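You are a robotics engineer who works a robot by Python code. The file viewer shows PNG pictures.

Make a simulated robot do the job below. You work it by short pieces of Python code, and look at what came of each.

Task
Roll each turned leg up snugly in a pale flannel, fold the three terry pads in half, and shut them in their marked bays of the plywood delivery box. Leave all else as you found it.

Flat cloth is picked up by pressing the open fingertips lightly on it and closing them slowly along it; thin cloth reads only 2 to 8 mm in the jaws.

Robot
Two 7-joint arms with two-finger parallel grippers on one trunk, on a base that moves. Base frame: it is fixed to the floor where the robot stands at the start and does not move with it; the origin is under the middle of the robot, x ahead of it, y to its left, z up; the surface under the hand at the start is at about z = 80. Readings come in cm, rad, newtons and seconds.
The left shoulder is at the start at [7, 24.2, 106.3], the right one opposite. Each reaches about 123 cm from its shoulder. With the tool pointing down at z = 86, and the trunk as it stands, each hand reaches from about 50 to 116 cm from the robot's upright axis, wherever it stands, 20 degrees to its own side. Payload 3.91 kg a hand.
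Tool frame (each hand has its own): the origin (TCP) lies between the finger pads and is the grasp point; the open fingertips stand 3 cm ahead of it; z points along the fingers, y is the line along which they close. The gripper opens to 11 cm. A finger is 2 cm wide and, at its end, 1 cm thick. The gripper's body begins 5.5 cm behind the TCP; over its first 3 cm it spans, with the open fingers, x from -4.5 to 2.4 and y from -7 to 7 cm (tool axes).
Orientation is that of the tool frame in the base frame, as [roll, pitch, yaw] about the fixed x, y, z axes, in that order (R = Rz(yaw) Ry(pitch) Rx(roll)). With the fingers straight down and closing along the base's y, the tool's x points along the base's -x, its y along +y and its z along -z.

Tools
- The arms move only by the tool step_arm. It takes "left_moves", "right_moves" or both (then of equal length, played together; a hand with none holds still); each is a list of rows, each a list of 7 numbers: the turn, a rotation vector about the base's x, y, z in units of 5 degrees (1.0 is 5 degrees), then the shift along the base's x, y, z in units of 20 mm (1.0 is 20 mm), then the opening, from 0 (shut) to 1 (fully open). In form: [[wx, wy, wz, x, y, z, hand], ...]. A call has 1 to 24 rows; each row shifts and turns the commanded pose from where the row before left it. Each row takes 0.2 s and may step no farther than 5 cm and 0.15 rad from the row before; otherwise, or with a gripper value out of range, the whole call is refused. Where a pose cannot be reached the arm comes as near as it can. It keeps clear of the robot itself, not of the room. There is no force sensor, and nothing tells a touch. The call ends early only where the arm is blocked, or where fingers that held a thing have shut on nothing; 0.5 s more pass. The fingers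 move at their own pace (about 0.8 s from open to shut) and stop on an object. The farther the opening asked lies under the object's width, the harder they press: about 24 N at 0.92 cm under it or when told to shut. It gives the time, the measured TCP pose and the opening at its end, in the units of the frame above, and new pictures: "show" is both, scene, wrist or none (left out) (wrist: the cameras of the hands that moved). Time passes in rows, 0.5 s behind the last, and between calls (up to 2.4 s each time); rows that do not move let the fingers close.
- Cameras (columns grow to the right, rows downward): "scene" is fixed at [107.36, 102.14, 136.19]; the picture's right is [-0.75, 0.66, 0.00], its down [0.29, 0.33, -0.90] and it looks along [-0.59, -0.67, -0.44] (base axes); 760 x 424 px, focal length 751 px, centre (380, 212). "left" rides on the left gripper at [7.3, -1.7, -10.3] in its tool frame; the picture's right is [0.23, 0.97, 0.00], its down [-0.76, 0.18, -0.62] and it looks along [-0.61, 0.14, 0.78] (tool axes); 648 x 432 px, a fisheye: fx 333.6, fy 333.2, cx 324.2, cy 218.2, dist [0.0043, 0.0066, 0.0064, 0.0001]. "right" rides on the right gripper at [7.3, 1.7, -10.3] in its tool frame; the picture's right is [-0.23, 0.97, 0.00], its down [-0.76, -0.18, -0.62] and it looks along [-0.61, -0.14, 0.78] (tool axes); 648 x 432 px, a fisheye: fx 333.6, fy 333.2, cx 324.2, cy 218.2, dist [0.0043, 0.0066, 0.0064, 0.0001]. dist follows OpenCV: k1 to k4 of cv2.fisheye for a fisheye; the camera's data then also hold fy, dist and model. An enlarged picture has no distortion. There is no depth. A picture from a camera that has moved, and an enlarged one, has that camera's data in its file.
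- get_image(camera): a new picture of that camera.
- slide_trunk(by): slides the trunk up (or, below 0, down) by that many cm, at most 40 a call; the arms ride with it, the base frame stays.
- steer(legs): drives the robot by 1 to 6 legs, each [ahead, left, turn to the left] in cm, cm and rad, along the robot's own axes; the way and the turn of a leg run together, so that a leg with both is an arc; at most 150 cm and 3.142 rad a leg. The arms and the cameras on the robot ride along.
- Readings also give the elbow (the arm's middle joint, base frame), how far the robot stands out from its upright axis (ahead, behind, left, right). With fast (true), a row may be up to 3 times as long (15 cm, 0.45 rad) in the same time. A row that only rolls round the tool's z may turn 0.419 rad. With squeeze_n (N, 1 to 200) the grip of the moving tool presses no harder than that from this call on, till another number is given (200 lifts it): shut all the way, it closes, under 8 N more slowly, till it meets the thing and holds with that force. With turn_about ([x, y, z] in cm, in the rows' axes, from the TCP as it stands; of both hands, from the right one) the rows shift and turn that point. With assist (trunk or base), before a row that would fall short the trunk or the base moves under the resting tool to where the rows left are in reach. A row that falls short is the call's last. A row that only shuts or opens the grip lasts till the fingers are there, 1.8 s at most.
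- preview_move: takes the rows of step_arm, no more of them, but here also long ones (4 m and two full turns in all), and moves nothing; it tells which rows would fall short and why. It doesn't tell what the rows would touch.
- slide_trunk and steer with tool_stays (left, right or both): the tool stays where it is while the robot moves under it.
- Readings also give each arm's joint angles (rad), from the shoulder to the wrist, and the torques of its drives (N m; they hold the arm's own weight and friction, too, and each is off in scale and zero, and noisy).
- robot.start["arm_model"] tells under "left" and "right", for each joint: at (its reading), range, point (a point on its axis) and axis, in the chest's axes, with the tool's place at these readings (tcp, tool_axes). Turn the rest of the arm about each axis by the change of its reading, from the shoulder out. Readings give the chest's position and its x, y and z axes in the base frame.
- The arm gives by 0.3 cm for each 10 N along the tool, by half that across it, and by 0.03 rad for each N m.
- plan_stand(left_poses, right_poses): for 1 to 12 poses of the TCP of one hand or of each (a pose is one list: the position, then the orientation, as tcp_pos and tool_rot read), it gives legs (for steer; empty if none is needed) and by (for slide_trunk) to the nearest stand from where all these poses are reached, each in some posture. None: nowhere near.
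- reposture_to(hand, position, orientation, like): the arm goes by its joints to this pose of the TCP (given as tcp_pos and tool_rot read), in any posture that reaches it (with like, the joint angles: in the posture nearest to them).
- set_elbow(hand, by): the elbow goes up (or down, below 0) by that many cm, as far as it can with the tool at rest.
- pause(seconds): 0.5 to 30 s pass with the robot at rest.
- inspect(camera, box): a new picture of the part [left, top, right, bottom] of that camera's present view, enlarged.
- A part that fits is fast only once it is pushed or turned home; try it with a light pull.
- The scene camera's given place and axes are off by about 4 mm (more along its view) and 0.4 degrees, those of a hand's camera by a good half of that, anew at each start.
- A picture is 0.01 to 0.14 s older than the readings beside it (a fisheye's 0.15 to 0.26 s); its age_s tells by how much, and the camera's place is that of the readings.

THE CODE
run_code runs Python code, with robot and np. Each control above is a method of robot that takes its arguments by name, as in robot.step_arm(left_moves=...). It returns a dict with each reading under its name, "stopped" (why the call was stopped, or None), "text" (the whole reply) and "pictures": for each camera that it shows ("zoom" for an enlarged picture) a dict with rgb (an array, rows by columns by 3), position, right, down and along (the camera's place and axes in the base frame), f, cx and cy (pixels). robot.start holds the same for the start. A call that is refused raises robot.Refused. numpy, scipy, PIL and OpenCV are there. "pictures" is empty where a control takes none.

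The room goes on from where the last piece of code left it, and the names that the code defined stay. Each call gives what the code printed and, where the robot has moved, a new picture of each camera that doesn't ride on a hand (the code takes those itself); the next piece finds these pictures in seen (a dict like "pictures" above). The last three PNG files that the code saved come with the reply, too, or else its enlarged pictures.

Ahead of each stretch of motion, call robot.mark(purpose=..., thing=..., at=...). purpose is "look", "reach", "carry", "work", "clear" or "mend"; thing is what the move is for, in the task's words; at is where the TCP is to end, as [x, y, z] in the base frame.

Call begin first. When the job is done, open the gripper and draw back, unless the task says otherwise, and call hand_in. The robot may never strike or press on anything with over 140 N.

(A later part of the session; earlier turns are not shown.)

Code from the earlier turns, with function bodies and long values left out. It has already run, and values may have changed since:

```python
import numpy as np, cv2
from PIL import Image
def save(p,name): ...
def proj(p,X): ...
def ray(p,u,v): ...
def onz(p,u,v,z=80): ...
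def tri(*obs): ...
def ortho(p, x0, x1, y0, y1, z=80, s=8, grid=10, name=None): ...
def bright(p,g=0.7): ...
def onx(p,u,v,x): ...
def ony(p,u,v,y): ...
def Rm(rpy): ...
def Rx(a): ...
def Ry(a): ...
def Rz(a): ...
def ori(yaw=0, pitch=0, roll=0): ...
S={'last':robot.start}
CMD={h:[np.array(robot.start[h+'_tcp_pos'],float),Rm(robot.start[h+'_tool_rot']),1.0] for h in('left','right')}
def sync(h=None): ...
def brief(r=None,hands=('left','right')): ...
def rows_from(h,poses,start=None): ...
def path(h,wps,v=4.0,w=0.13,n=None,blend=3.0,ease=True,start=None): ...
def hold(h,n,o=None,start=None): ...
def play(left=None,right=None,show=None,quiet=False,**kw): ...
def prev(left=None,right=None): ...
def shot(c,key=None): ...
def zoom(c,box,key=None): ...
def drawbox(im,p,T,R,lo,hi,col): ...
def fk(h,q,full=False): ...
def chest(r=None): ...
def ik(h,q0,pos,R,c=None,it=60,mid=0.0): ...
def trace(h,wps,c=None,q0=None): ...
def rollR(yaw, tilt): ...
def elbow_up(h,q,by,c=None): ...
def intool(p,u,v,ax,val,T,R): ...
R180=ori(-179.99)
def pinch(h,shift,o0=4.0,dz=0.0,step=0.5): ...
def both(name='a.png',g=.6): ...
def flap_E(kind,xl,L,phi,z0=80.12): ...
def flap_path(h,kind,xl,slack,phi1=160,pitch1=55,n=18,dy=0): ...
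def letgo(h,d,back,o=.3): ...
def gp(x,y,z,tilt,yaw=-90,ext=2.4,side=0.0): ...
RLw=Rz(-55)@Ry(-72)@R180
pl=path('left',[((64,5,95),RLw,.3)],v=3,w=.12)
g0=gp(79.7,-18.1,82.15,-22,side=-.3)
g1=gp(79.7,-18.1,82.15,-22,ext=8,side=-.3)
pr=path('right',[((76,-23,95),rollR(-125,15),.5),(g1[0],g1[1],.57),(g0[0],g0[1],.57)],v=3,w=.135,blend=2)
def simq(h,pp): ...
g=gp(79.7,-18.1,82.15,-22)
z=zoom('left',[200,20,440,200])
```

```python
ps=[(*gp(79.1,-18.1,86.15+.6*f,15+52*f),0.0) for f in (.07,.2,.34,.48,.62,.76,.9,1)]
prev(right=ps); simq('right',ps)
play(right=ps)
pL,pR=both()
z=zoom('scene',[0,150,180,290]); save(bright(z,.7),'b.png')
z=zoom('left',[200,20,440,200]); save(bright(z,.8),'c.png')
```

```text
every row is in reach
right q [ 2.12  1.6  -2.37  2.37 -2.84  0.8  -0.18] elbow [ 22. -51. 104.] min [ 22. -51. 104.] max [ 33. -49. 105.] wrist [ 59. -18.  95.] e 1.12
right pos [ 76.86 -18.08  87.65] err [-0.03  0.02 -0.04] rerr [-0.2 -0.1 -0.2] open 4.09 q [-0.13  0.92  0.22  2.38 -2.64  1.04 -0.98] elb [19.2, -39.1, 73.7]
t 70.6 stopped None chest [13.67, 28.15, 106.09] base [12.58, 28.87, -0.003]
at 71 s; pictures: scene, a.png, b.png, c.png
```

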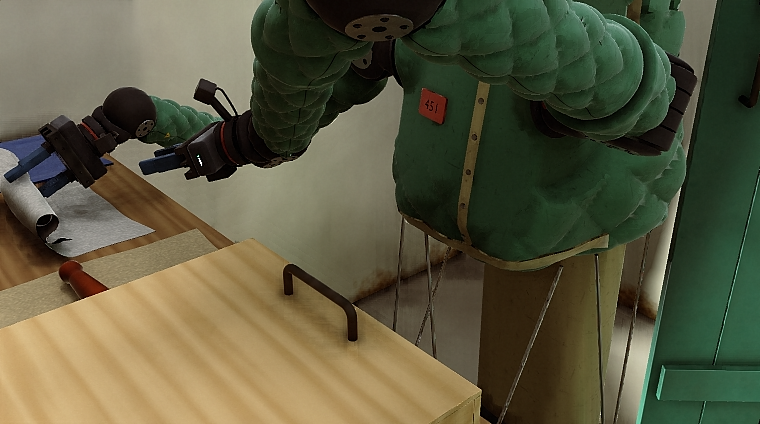

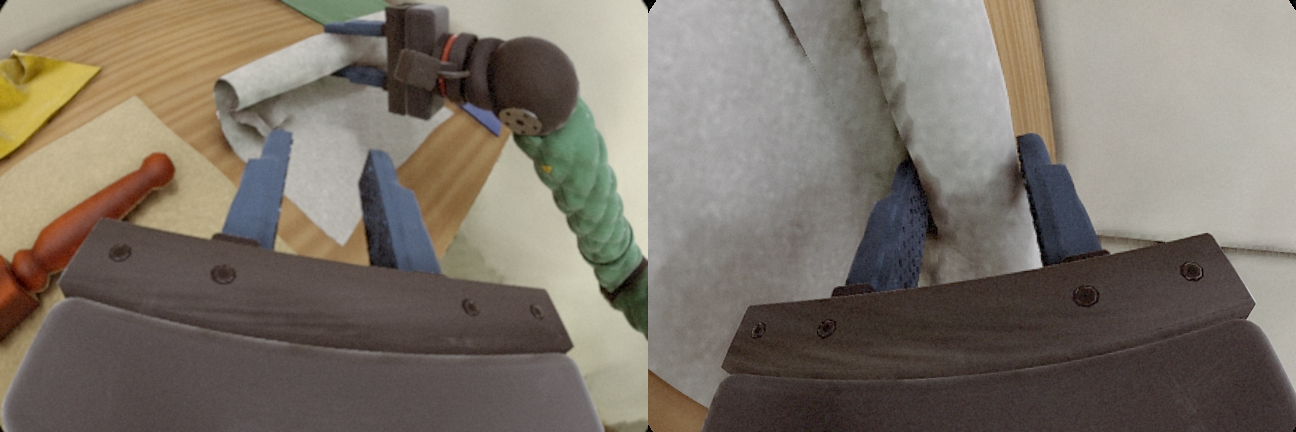

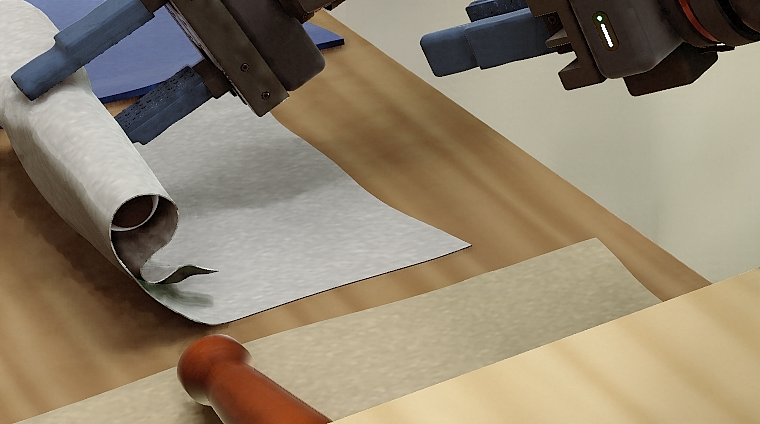

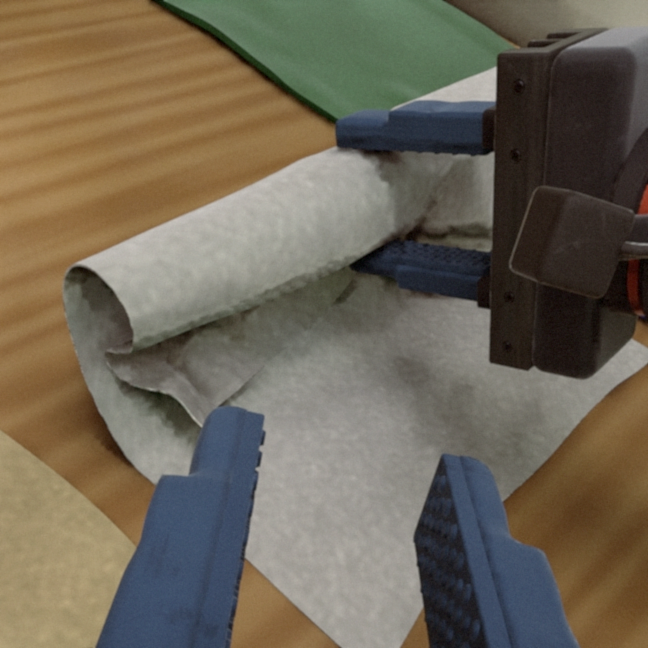

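```python
robot.mark(purpose='work',thing='roll the leg in the white flannel',at=[80.7,-18.1,84.7])
ps=[(*gp(79.1+3.2*f,-18.1,86.75-3.8*f,67-25*f),0.0) for f in (.07,.22,.39,.56,.73,.9,1)]
prev(right=ps); simq('right',ps)
play(right=ps)
print(S['last']['right_joint torques'])
pL,pR=both()
z=zoom('scene',[0,150,180,290]); save(bright(z,.7),'b.png')
z=zoom('left',[180,20,420,200]); save(bright(z,.8),'c.png')
```

```text
every row is in reach
right q [ 0.21  1.05 -0.08  2.22 -2.34  1.38 -0.98] elbow [ 29. -43.  80.] min [ 21. -43.  74.] max [ 29. -40.  80.] wrist [ 68. -18.  99.] e 0.00
right pos [ 80.66 -18.06  84.68] err [-0.03  0.04 -0.05] rerr [ 0.  -0.1  0. ] open 4.14 q [ 0.18  1.06 -0.05  2.23 -2.34  1.37 -0.97] elb [28.2, -42.8, 80.7]
t 72.6 stopped None chest [13.76, 28.13, 106.08] base [12.58, 28.88, -0.003]
[19.35, 35.14, 18.19, 1.71, -0.31, -0.31, 0.32]
at 73 s; pictures: scene, a.png, b.png, c.png
```

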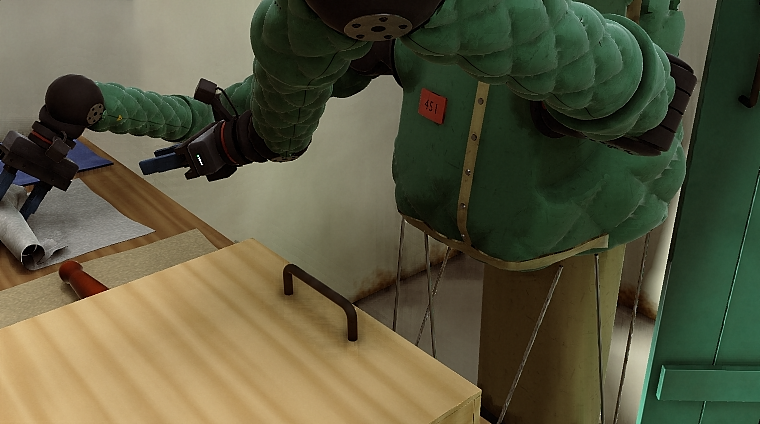

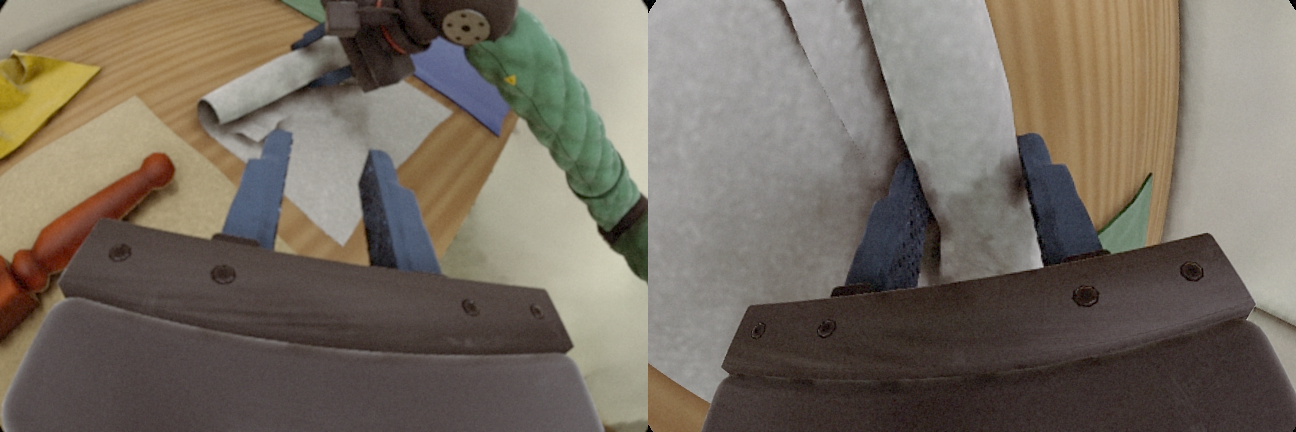

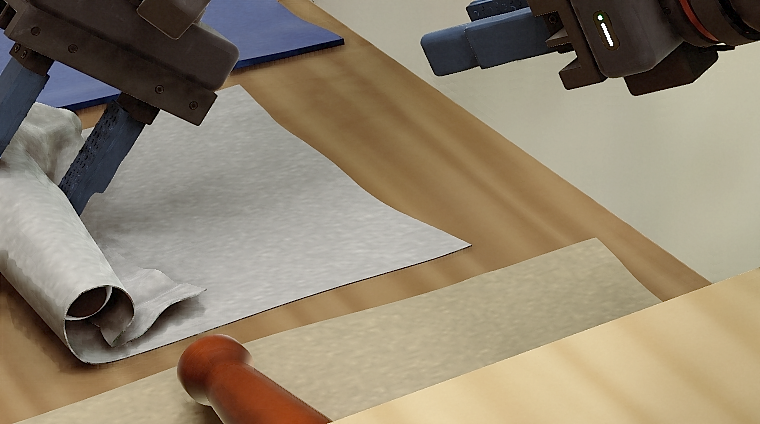

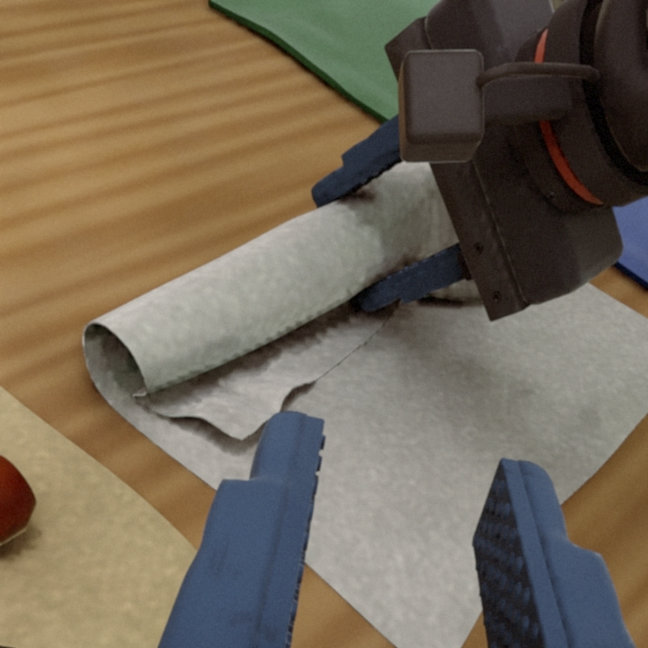

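```python
def release_turn(h,o1=.47):
    p,R,_=CMD[h]
    ps=[(p+[0,0,.05],R,o1),(p+[-.1,0,.15],R,o1),(p+[-.8,0,.6],R,o1+.06),(p+[-1.8,0,1.7],R,o1+.11),(p+[-2.8,0,3.4],R,.6)]
    return ps
robot.mark(purpose='clear',thing='roll in the white flannel',at=[79,-18.1,91])
ps=release_turn('right')
ps+=path('right',[((79.5,-18.1,91),rollR(-90,22),.6)],start=ps[-1],n=3,ease=False)
simq('right',ps)
play(right=ps)
pL,pR=both()
z=zoom('scene',[0,150,180,290]); save(bright(z,.7),'b.png')
z=zoom('left',[180,20,420,200]); save(bright(z,.8),'c.png')
```

```text
right q [ 0.54  1.08 -0.24  2.14 -2.02  1.78 -0.96] elbow [ 37. -44.  85.] min [ 28. -45.  80.] max [ 37. -43.  85.] wrist [ 72. -18. 109.] e 0.00
right pos [ 79.5  -18.09  90.97] err [ 0.    0.01 -0.03] rerr [-0.1  0.  -0.1] open 6.66 q [ 0.52  1.11 -0.23  2.15 -2.01  1.75 -0.95] elb [35.4, -43.8, 86.5]
t 75.1 stopped None chest [13.82, 28.16, 106.08] base [12.57, 28.88, -0.003]
at 75 s; pictures: scene, a.png, b.png, c.png
```

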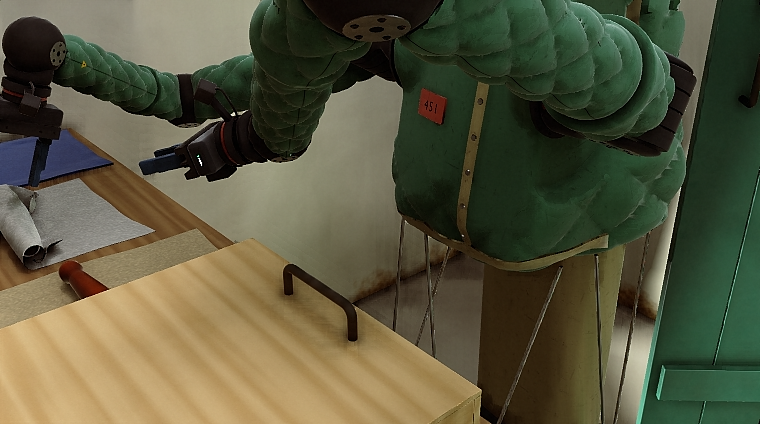

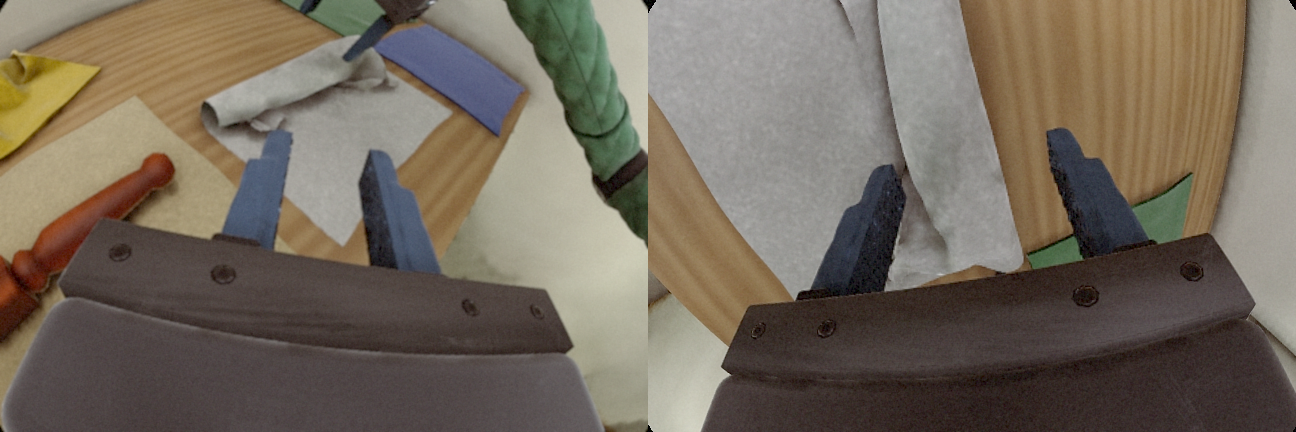

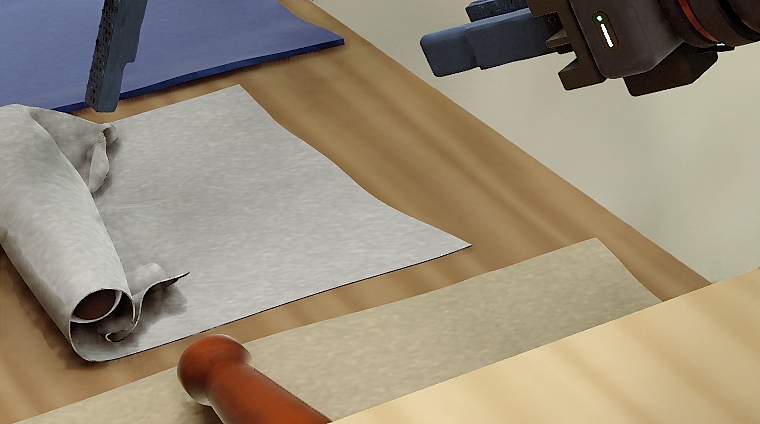

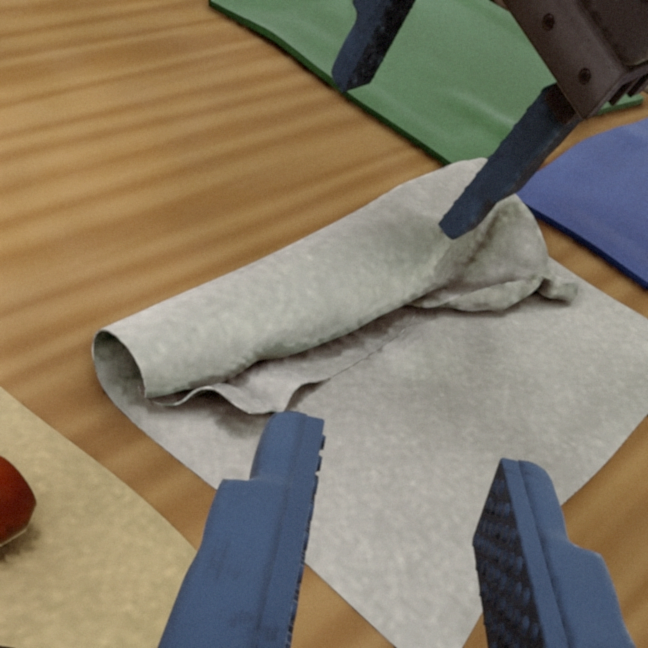

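```python
robot.mark(purpose='reach',thing='roll in the white flannel',at=[79.5,-18.1,91])
r=robot.set_elbow(hand='right',by=20); S['last']=r; brief(hands=['right'])
pL,pR=both()
Image.fromarray(np.hstack([ortho(bright(pL,.9),62,90,-36,2,z=82.2,s=18,grid=2),ortho(bright(pR,.9),62,90,-36,2,z=82.2,s=18,grid=2)])).save('b.png')
```

```text
right pos [ 79.51 -18.09  90.95] err [ 0.01  0.01 -0.05] rerr [-0.1 -0.1 -0.1] open 6.66 q [ 1.47  1.41 -1.4   2.15 -1.82  1.35 -0.81] elb [32.3, -48.5, 105.8]
t 78.4 stopped None chest [13.77, 28.12, 106.35] base [12.58, 28.88, -0.003]
at 78 s; pictures: scene, a.png, b.png
```

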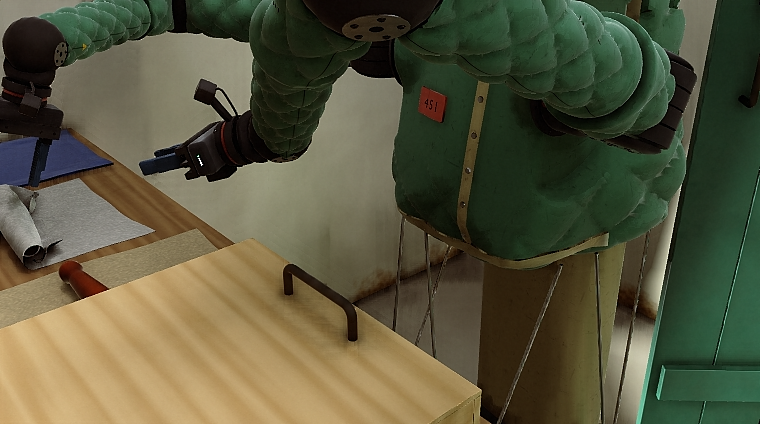

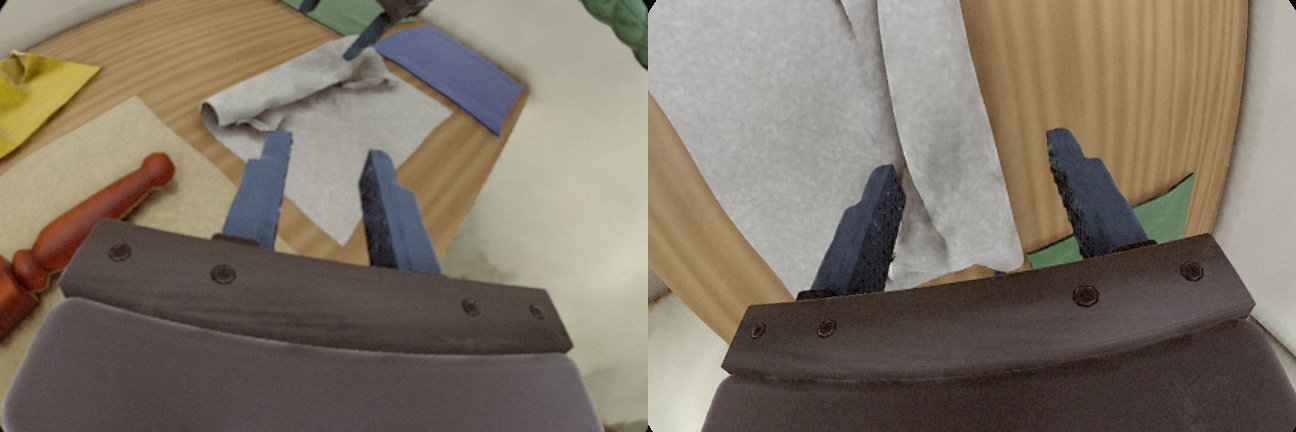

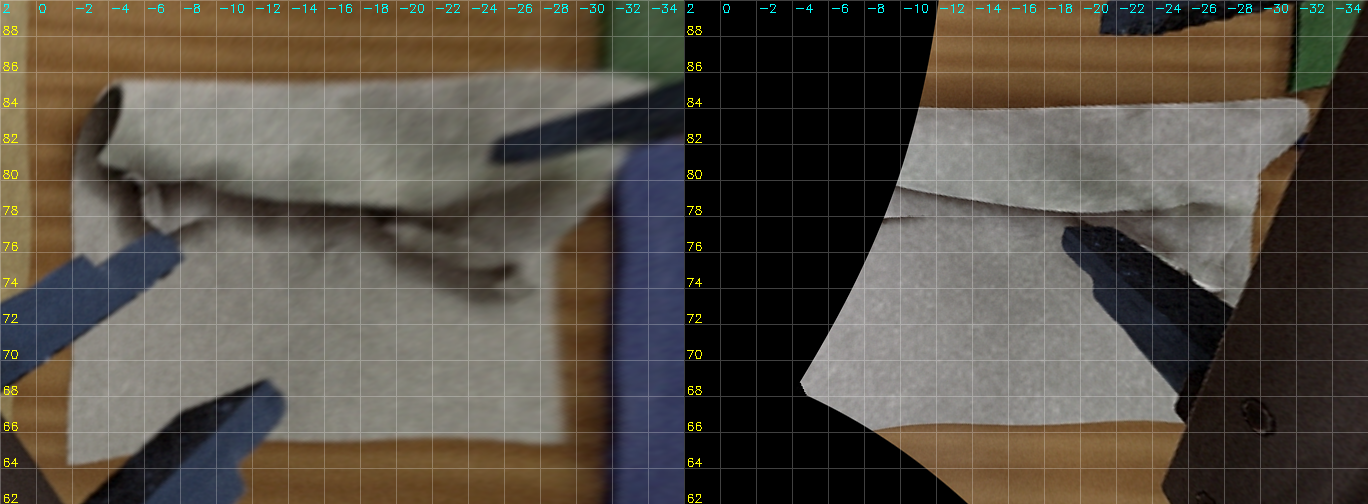

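```python
def approach_roll(h,x,y,z,t0=-22,yaw=-90,o=.62,side=-.35):
    g0=gp(x,y,z,t0,yaw,side=side); g1=gp(x,y,z,t0+6,yaw,ext=6.8,side=side)
    ps=path(h,[(g1[0],g1[1],o),(g0[0],g0[1],o)],v=2.5,w=.135,blend=1.5)
    g=gp(x,y,z,t0,yaw)
    ps+=[(g[0],g[1],.48),(g[0],g[1],0.0),(g[0],g[1],0.0),(g[0],g[1],0.0)]
    return ps
def turn_roll(x,y,z,t0=-22,t1=43,yaw=-90,drag=3.0,lift=.45,half=2.1,n=10):
    wt=np.ones(n); wt[0]=.5; wt[-1]=.5; out=[]; r=half*np.sqrt(2)
    for f in np.cumsum(wt)/wt.sum():
        a=np.radians(45+(t1-t0)*f)
        xx=x-half+r*np.cos(a)+drag*f; zz=z-half+r*np.sin(a)+lift*min(1,f*5,(1-f)*5)+.05
        out.append((*gp(xx,y,zz,t0+(t1-t0)*f,yaw),0.0))
    return out,xx
robot.mark(purpose='work',thing='roll the leg in the white flannel',at=[79.7,-18.1,84.7])
ps=approach_roll('right',81.3,-18.1,82.25); simq('right',ps)
play(right=ps)
pL,pR=both()
z=zoom('scene',[0,150,180,290]); save(bright(z,.7),'b.png')
```

```text
right q [ 1.47  1.13 -1.51  1.74 -1.4   1.86 -0.92] elbow [ 46. -44. 103.] min [ 35. -49. 103.] max [ 46. -44. 105.] wrist [ 89. -18. 102.] e 0.00
right pos [ 82.26 -18.07  84.43] err [ 0.06  0.03 -0.05] rerr [-0.   0.1  0. ] open 4.14 q [ 1.49  1.14 -1.53  1.76 -1.39  1.86 -0.93] elb [45.6, -43.4, 104.3]
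t 81.3 stopped None chest [13.91, 28.14, 106.13] base [12.58, 28.88, -0.003]
at 81 s; pictures: scene, a.png, b.png
```

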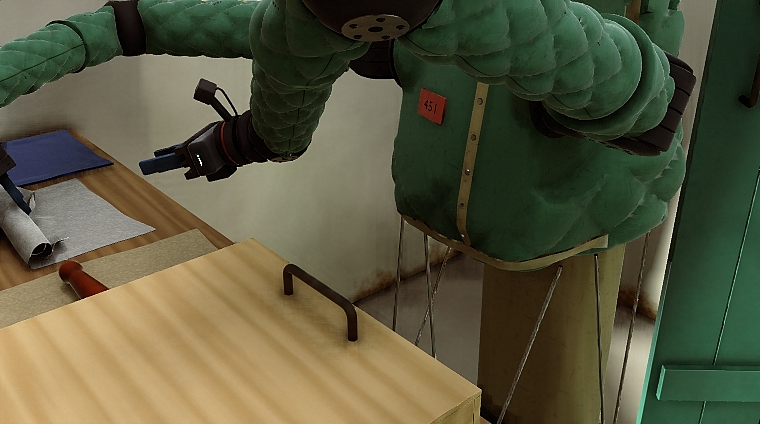

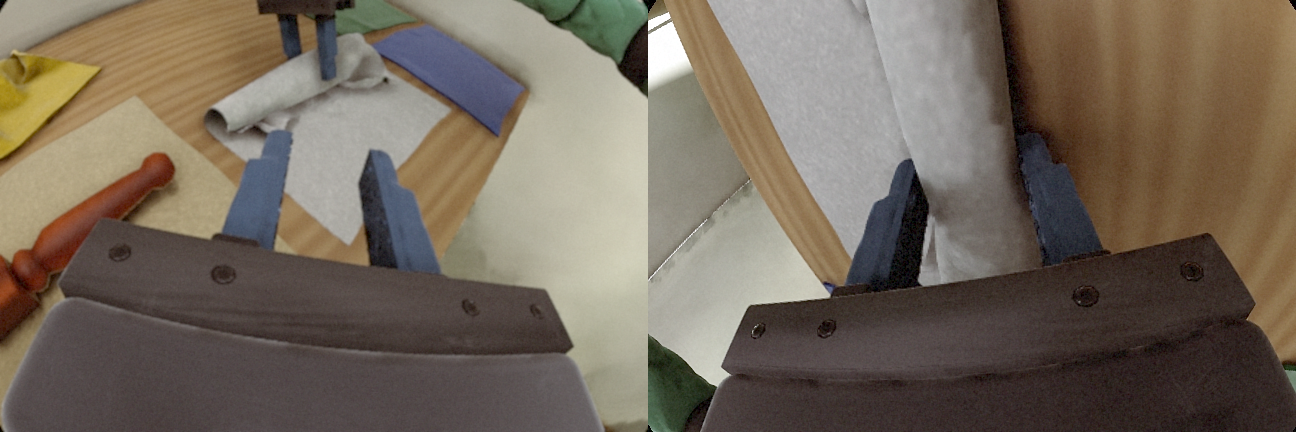

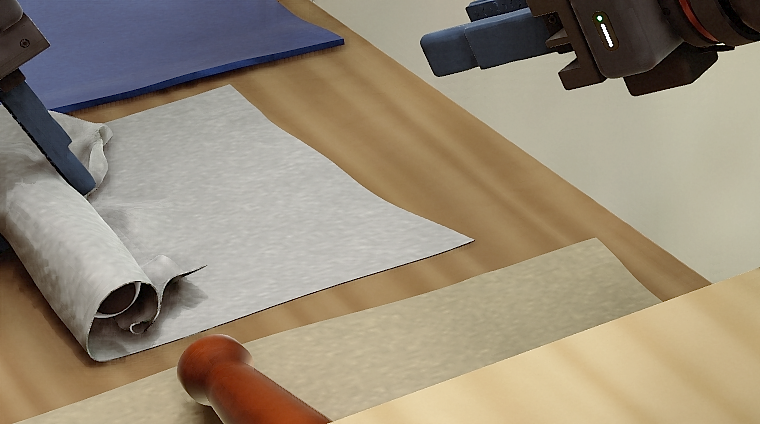

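```python
ps,xe=turn_roll(81.3,-18.1,82.25,drag=2.0,lift=.3)
robot.mark(purpose='work',thing='roll the leg in the white flannel',at=[float(v) for v in ps[-1][0]])
play(right=ps); print(xe, S['last']['right_joint torques'])
z1_=zoom('scene',[0,150,180,290])
ps=release_turn('right')
ps+=path('right',[((xe-1.5,-18.1,90.5),rollR(-90,15),.62)],start=ps[-1],n=4,ease=False)
play(right=ps)
def rollview(y0=-36,y1=2,x0=62,x1=90):
    pL,pR=both()
    z=zoom('scene',[0,150,180,290]); zl=zoom('left',[180,20,420,200])
    Image.fromarray(np.hstack([bright(z,.7)['rgb'],bright(zl,.8)['rgb'][120:544]])).save('b.png')
    Image.fromarray(np.hstack([ortho(bright(pL,.9),x0,x1,y0,y1,z=82.2,s=18,grid=2),ortho(bright(pR,.9),x0,x1,y0,y1,z=82.2,s=18,grid=2)])).save('c.png')
rollview()
```

```text
right pos [ 78.52 -18.03  84.73] err [-0.03  0.07 -0.02] rerr [ 0.3 -0.  -0.2] open 4.09 q [ 1.32  1.51 -1.47  2.28 -2.3   0.97 -0.57] elb [26.7, -49.5, 104.9]
t 83.7 stopped None chest [13.74, 28.1, 106.14] base [12.58, 28.88, -0.003]
80.1842519968785 [16.53, 9.33, 21.18, -2.14, -0.43, -0.05, 0.19]
right pos [ 78.68 -18.11  90.49] err [-0.   -0.01 -0.01] rerr [ 0.1  0.1 -0.1] open 6.7 q [ 1.51  1.39 -1.43  2.12 -1.72  1.45 -0.83] elb [33.4, -48.2, 105.9]
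t 86.3 stopped None chest [13.85, 28.12, 106.08] base [12.58, 28.88, -0.003]
at 86 s; pictures: scene, a.png, b.png, c.png
```

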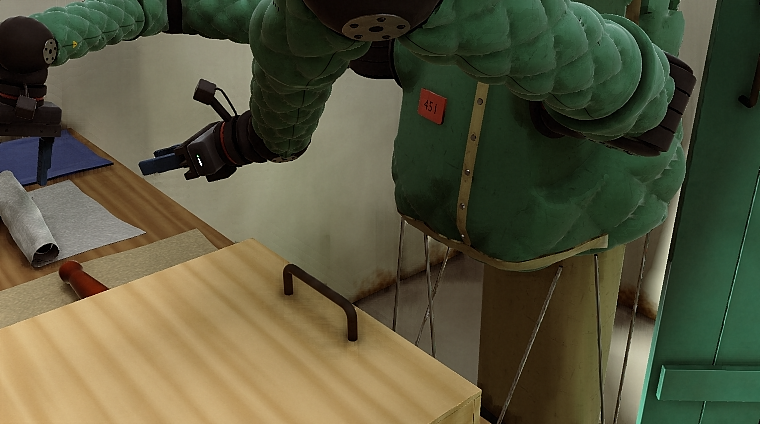

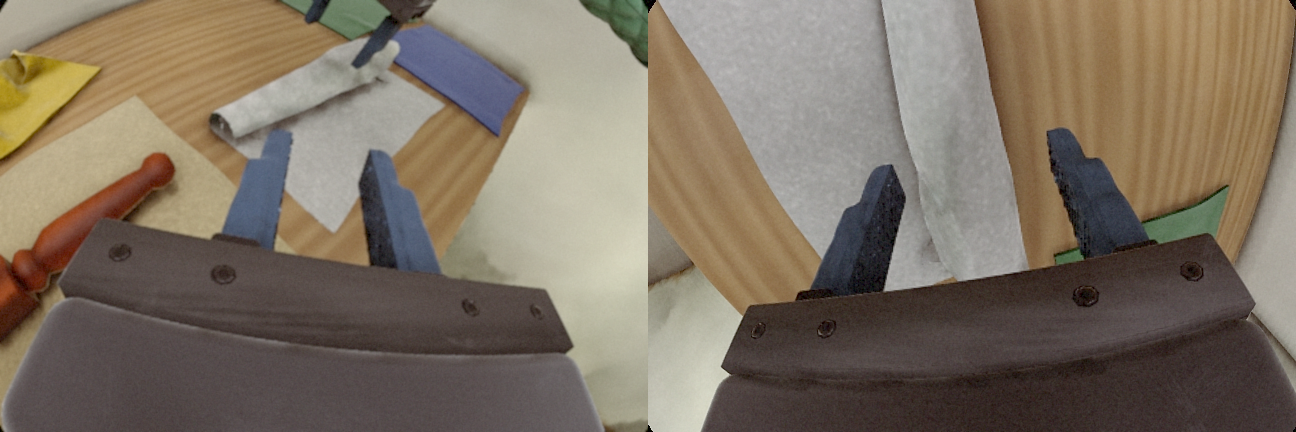

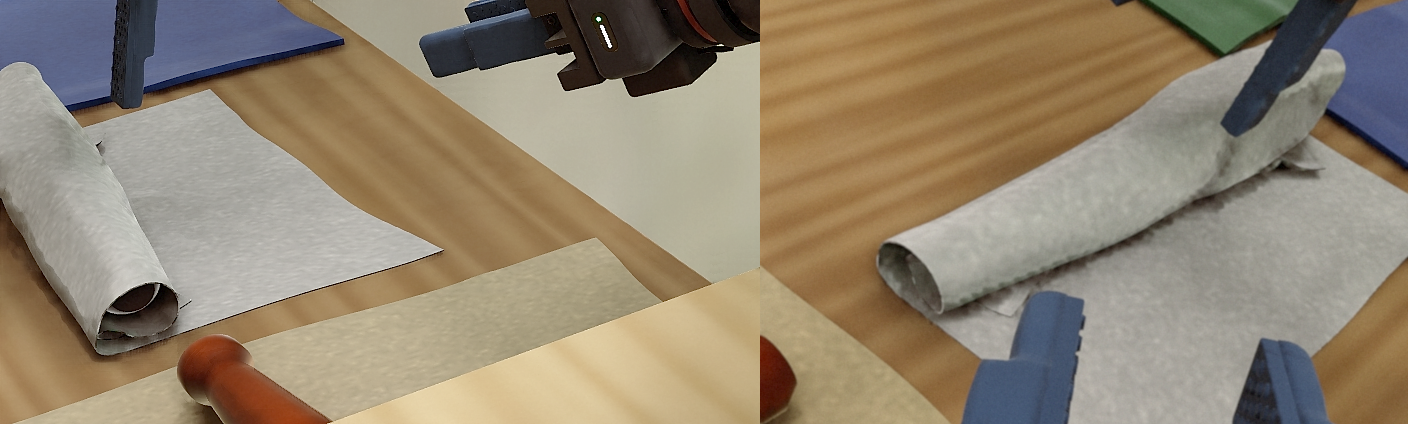

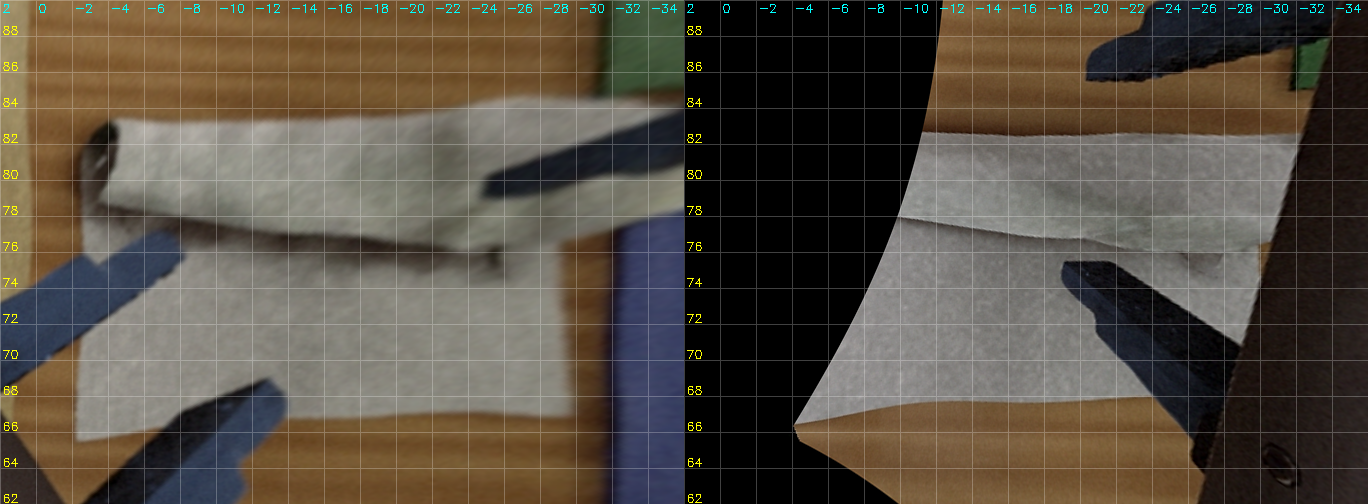

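```python
def turn2(x,y,z,t0=-24,t1=48,yaw=-90,dx=-1.0,ztop=83.45,zend=83.15,n=11):
    wt=np.ones(n); wt[0]=.5; wt[-1]=.5; out=[]
    for f in np.cumsum(wt)/wt.sum():
        zz=np.interp(f,[0,.35,.7,1],[z,ztop,ztop,zend])
        out.append((*gp(x+dx*f,y,zz,t0+(t1-t0)*f,yaw),0.0))
    return out,x+dx
robot.mark(purpose='work',thing='roll the leg in the white flannel',at=[77.8,-18.1,84.8])
ps=approach_roll('right',79.7,-18.1,82.4,t0=-24,o=.64)
play(right=ps)
if S['last']['right_opening']>3.5:
    ps,xe=turn2(79.7,-18.1,82.4,dx=0.0); simq('right',ps)
    play(right=ps); print(xe, S['last']['right_joint torques'])
rollview()
```

```text
right pos [ 80.65 -18.08  84.59] err [-0.03  0.02 -0.  ] rerr [-0.2 -0.1 -0.2] open 4.16 q [ 1.49  1.16 -1.52  1.79 -1.37  1.88 -0.91] elb [44.8, -43.8, 104.1]
t 89.6 stopped None chest [13.9, 28.13, 106.0] base [12.58, 28.88, -0.003]
right q [ 1.3   1.52 -1.48  2.3  -2.43  0.92 -0.5 ] elbow [ 26. -50. 104.] min [ 26. -50. 103.] max [ 45. -45. 104.] wrist [ 64. -18.  97.] e 0.00
right pos [ 77.89 -18.09  84.74] err [-0.03  0.01 -0.02] rerr [-0.1  0.1  0. ] open 4.2 q [ 1.29  1.54 -1.47  2.31 -2.43  0.92 -0.5 ] elb [25.2, -49.6, 104.9]
t 92.3 stopped None chest [13.73, 28.1, 106.0] base [12.58, 28.88, -0.003]
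79.7 [15.73, 11.31, 20.64, -2.5, -0.49, 0.04, 0.49]
at 92 s; pictures: scene, a.png, b.png, c.png
```

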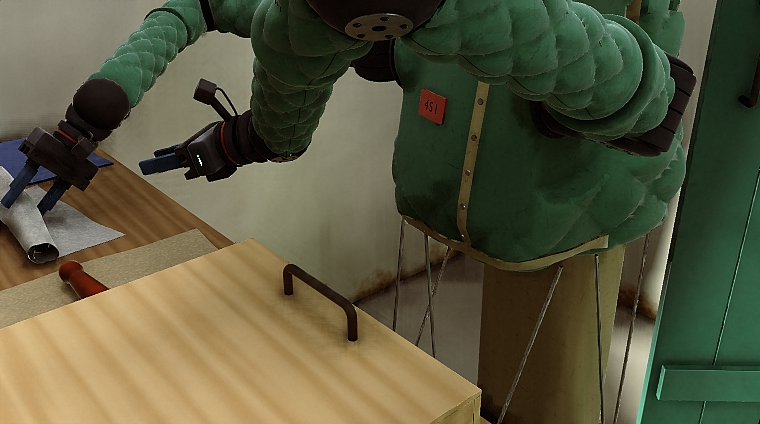

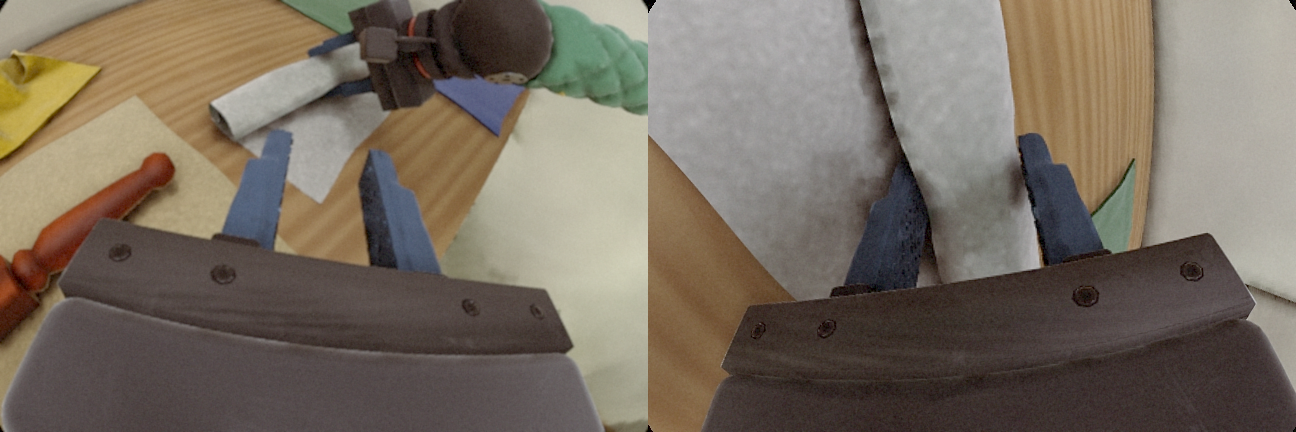

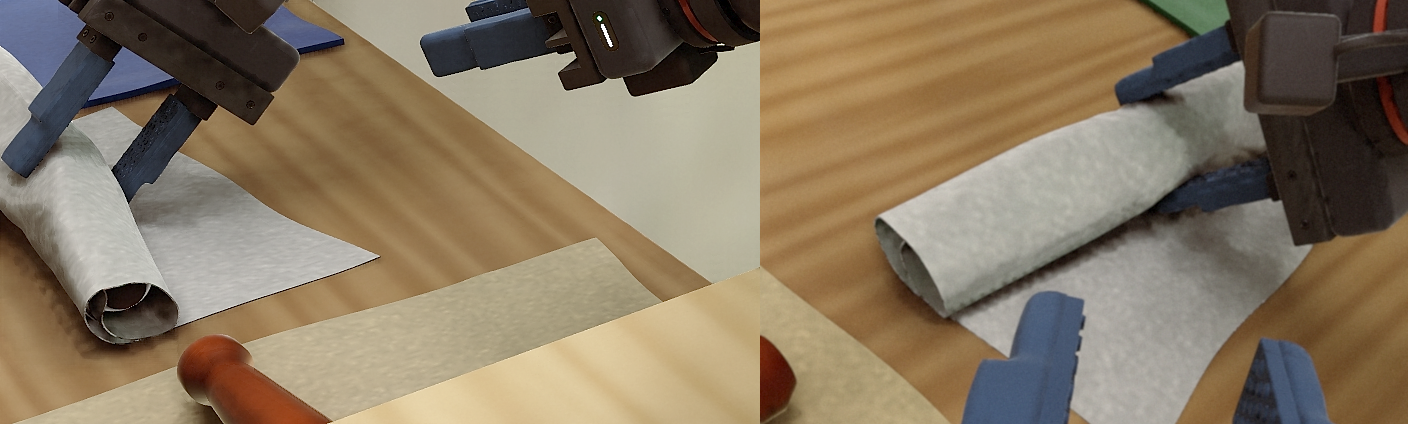

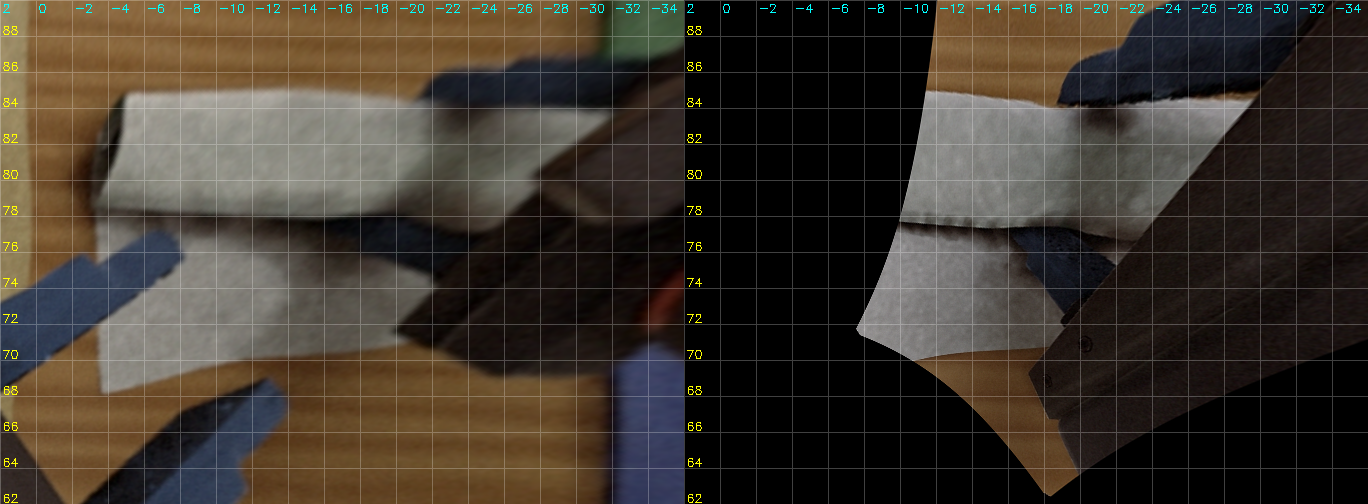

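```python
robot.mark(purpose='work',thing='roll the leg in the white flannel',at=[78.2,-18.1,90.5])
ps=release_turn('right',o1=.48)
ps+=path('right',[((xe-1.5,-18.1,90.5),rollR(-90,15),.64)],start=ps[-1],n=5,ease=False)
play(right=ps)
rollview()
```

```text
right pos [ 78.24 -18.07  90.47] err [ 0.04  0.03 -0.03] rerr [-0.2  0.   0.1] open 6.87 q [ 1.48  1.39 -1.4   2.13 -1.73  1.45 -0.83] elb [33.1, -48.3, 105.5]
t 95.1 stopped None chest [13.84, 28.13, 106.06] base [12.58, 28.88, -0.003]
at 95 s; pictures: scene, a.png, b.png, c.png
```

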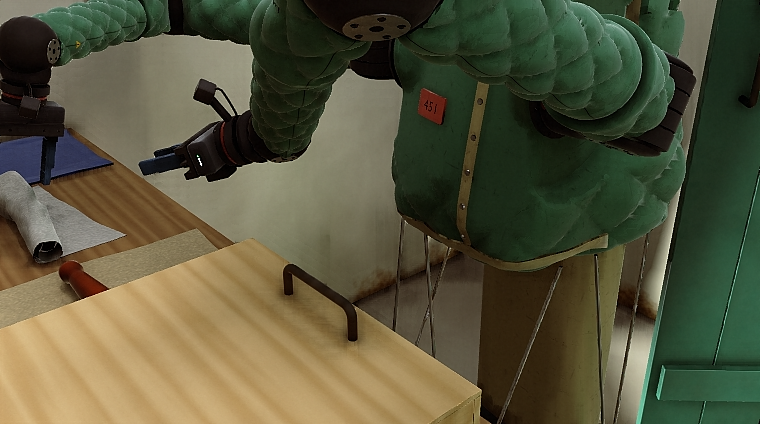

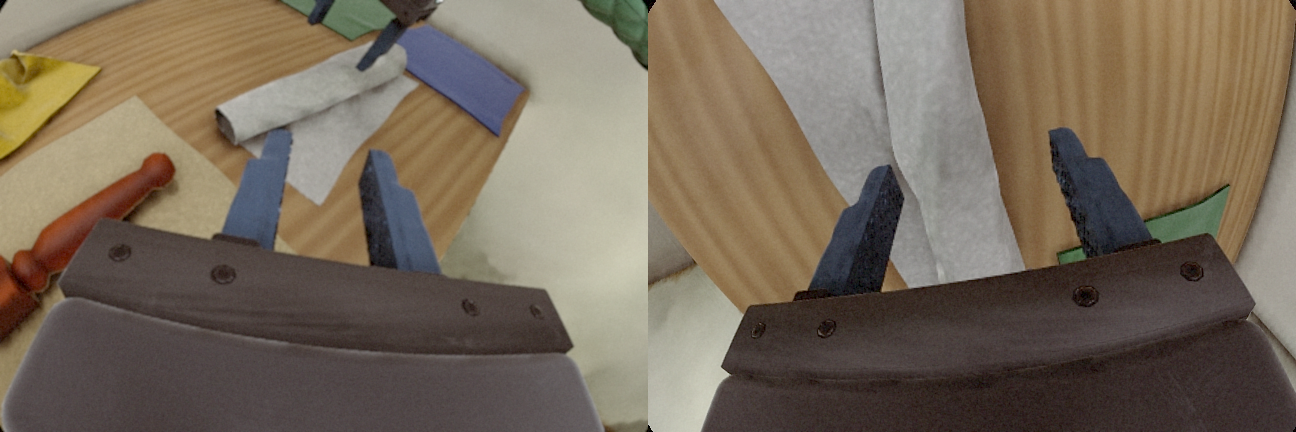

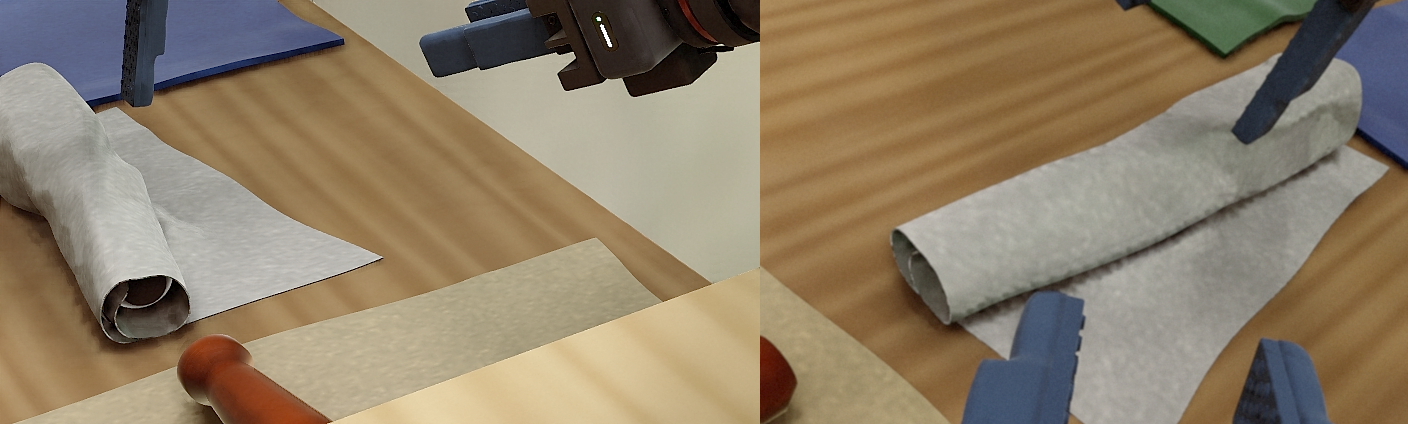

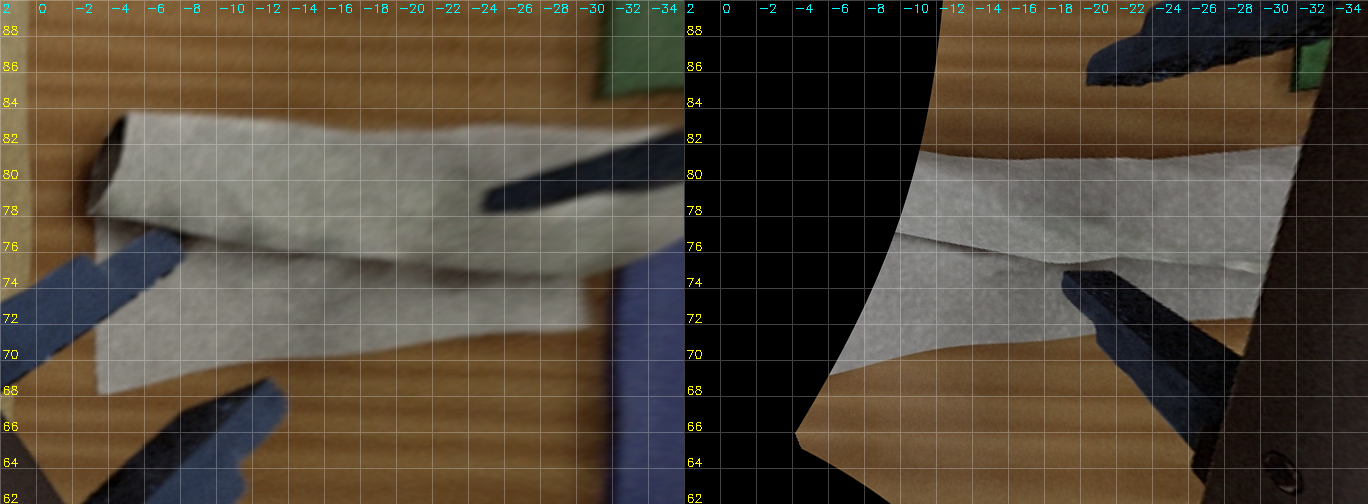

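```python
def cycle(h,x,y,z,dx=0.5,yaw=-90,o=.66,t0=-24,t1=48,ztop=83.55,zend=83.2,view=True):
    ps=approach_roll(h,x,y,z,t0=t0,o=o,yaw=yaw)
    play(**{h:ps})
    if S['last'][h+'_opening']<3.5 or S['last']['stopped']: return
    ps,xe=turn2(x,y,z,t0=t0,t1=t1,dx=dx,yaw=yaw,ztop=ztop,zend=zend)
    play(**{h:ps})
    if S['last']['stopped']: return
    ps=release_turn(h,o1=(S['last'][h+'_opening']+1.1)/11)
    ps+=path(h,[((xe-1.5,y,90.5),rollR(yaw,15),o)],start=ps[-1],n=5,ease=False)
    play(**{h:ps})
robot.mark(purpose='work',thing='roll the leg in the white flannel',at=[77.8,-18.1,84.8])
cycle('right',78.5,-18.1,82.45,dx=1.2)
rollview()
```

```text
right pos [ 79.5  -18.13  84.59] err [ 0.02 -0.03 -0.05] rerr [0.1 0.1 0.1] open 4.2 q [ 1.43  1.18 -1.46  1.81 -1.38  1.89 -0.9 ] elb [43.9, -44.2, 103.4]
t 98.0 stopped None chest [13.89, 28.13, 106.32] base [12.58, 28.88, -0.003]
right pos [ 77.95 -18.03  84.78] err [ 0.03  0.07 -0.03] rerr [-0.1  0.  -0.2] open 4.18 q [ 1.28  1.54 -1.47  2.31 -2.43  0.92 -0.49] elb [25.3, -49.6, 104.9]
t 100.6 stopped None chest [13.72, 28.09, 106.07] base [12.58, 28.88, -0.003]
right pos [ 78.23 -18.1   90.47] err [ 0.03  0.   -0.03] rerr [ 0.3 -0.1  0. ] open 7.29 q [ 1.47  1.39 -1.39  2.13 -1.72  1.45 -0.83] elb [33.0, -48.3, 105.5]
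t 103.4 stopped None chest [13.82, 28.12, 106.07] base [12.58, 28.88, -0.003]
at 103 s; pictures: scene, a.png, b.png, c.png
```

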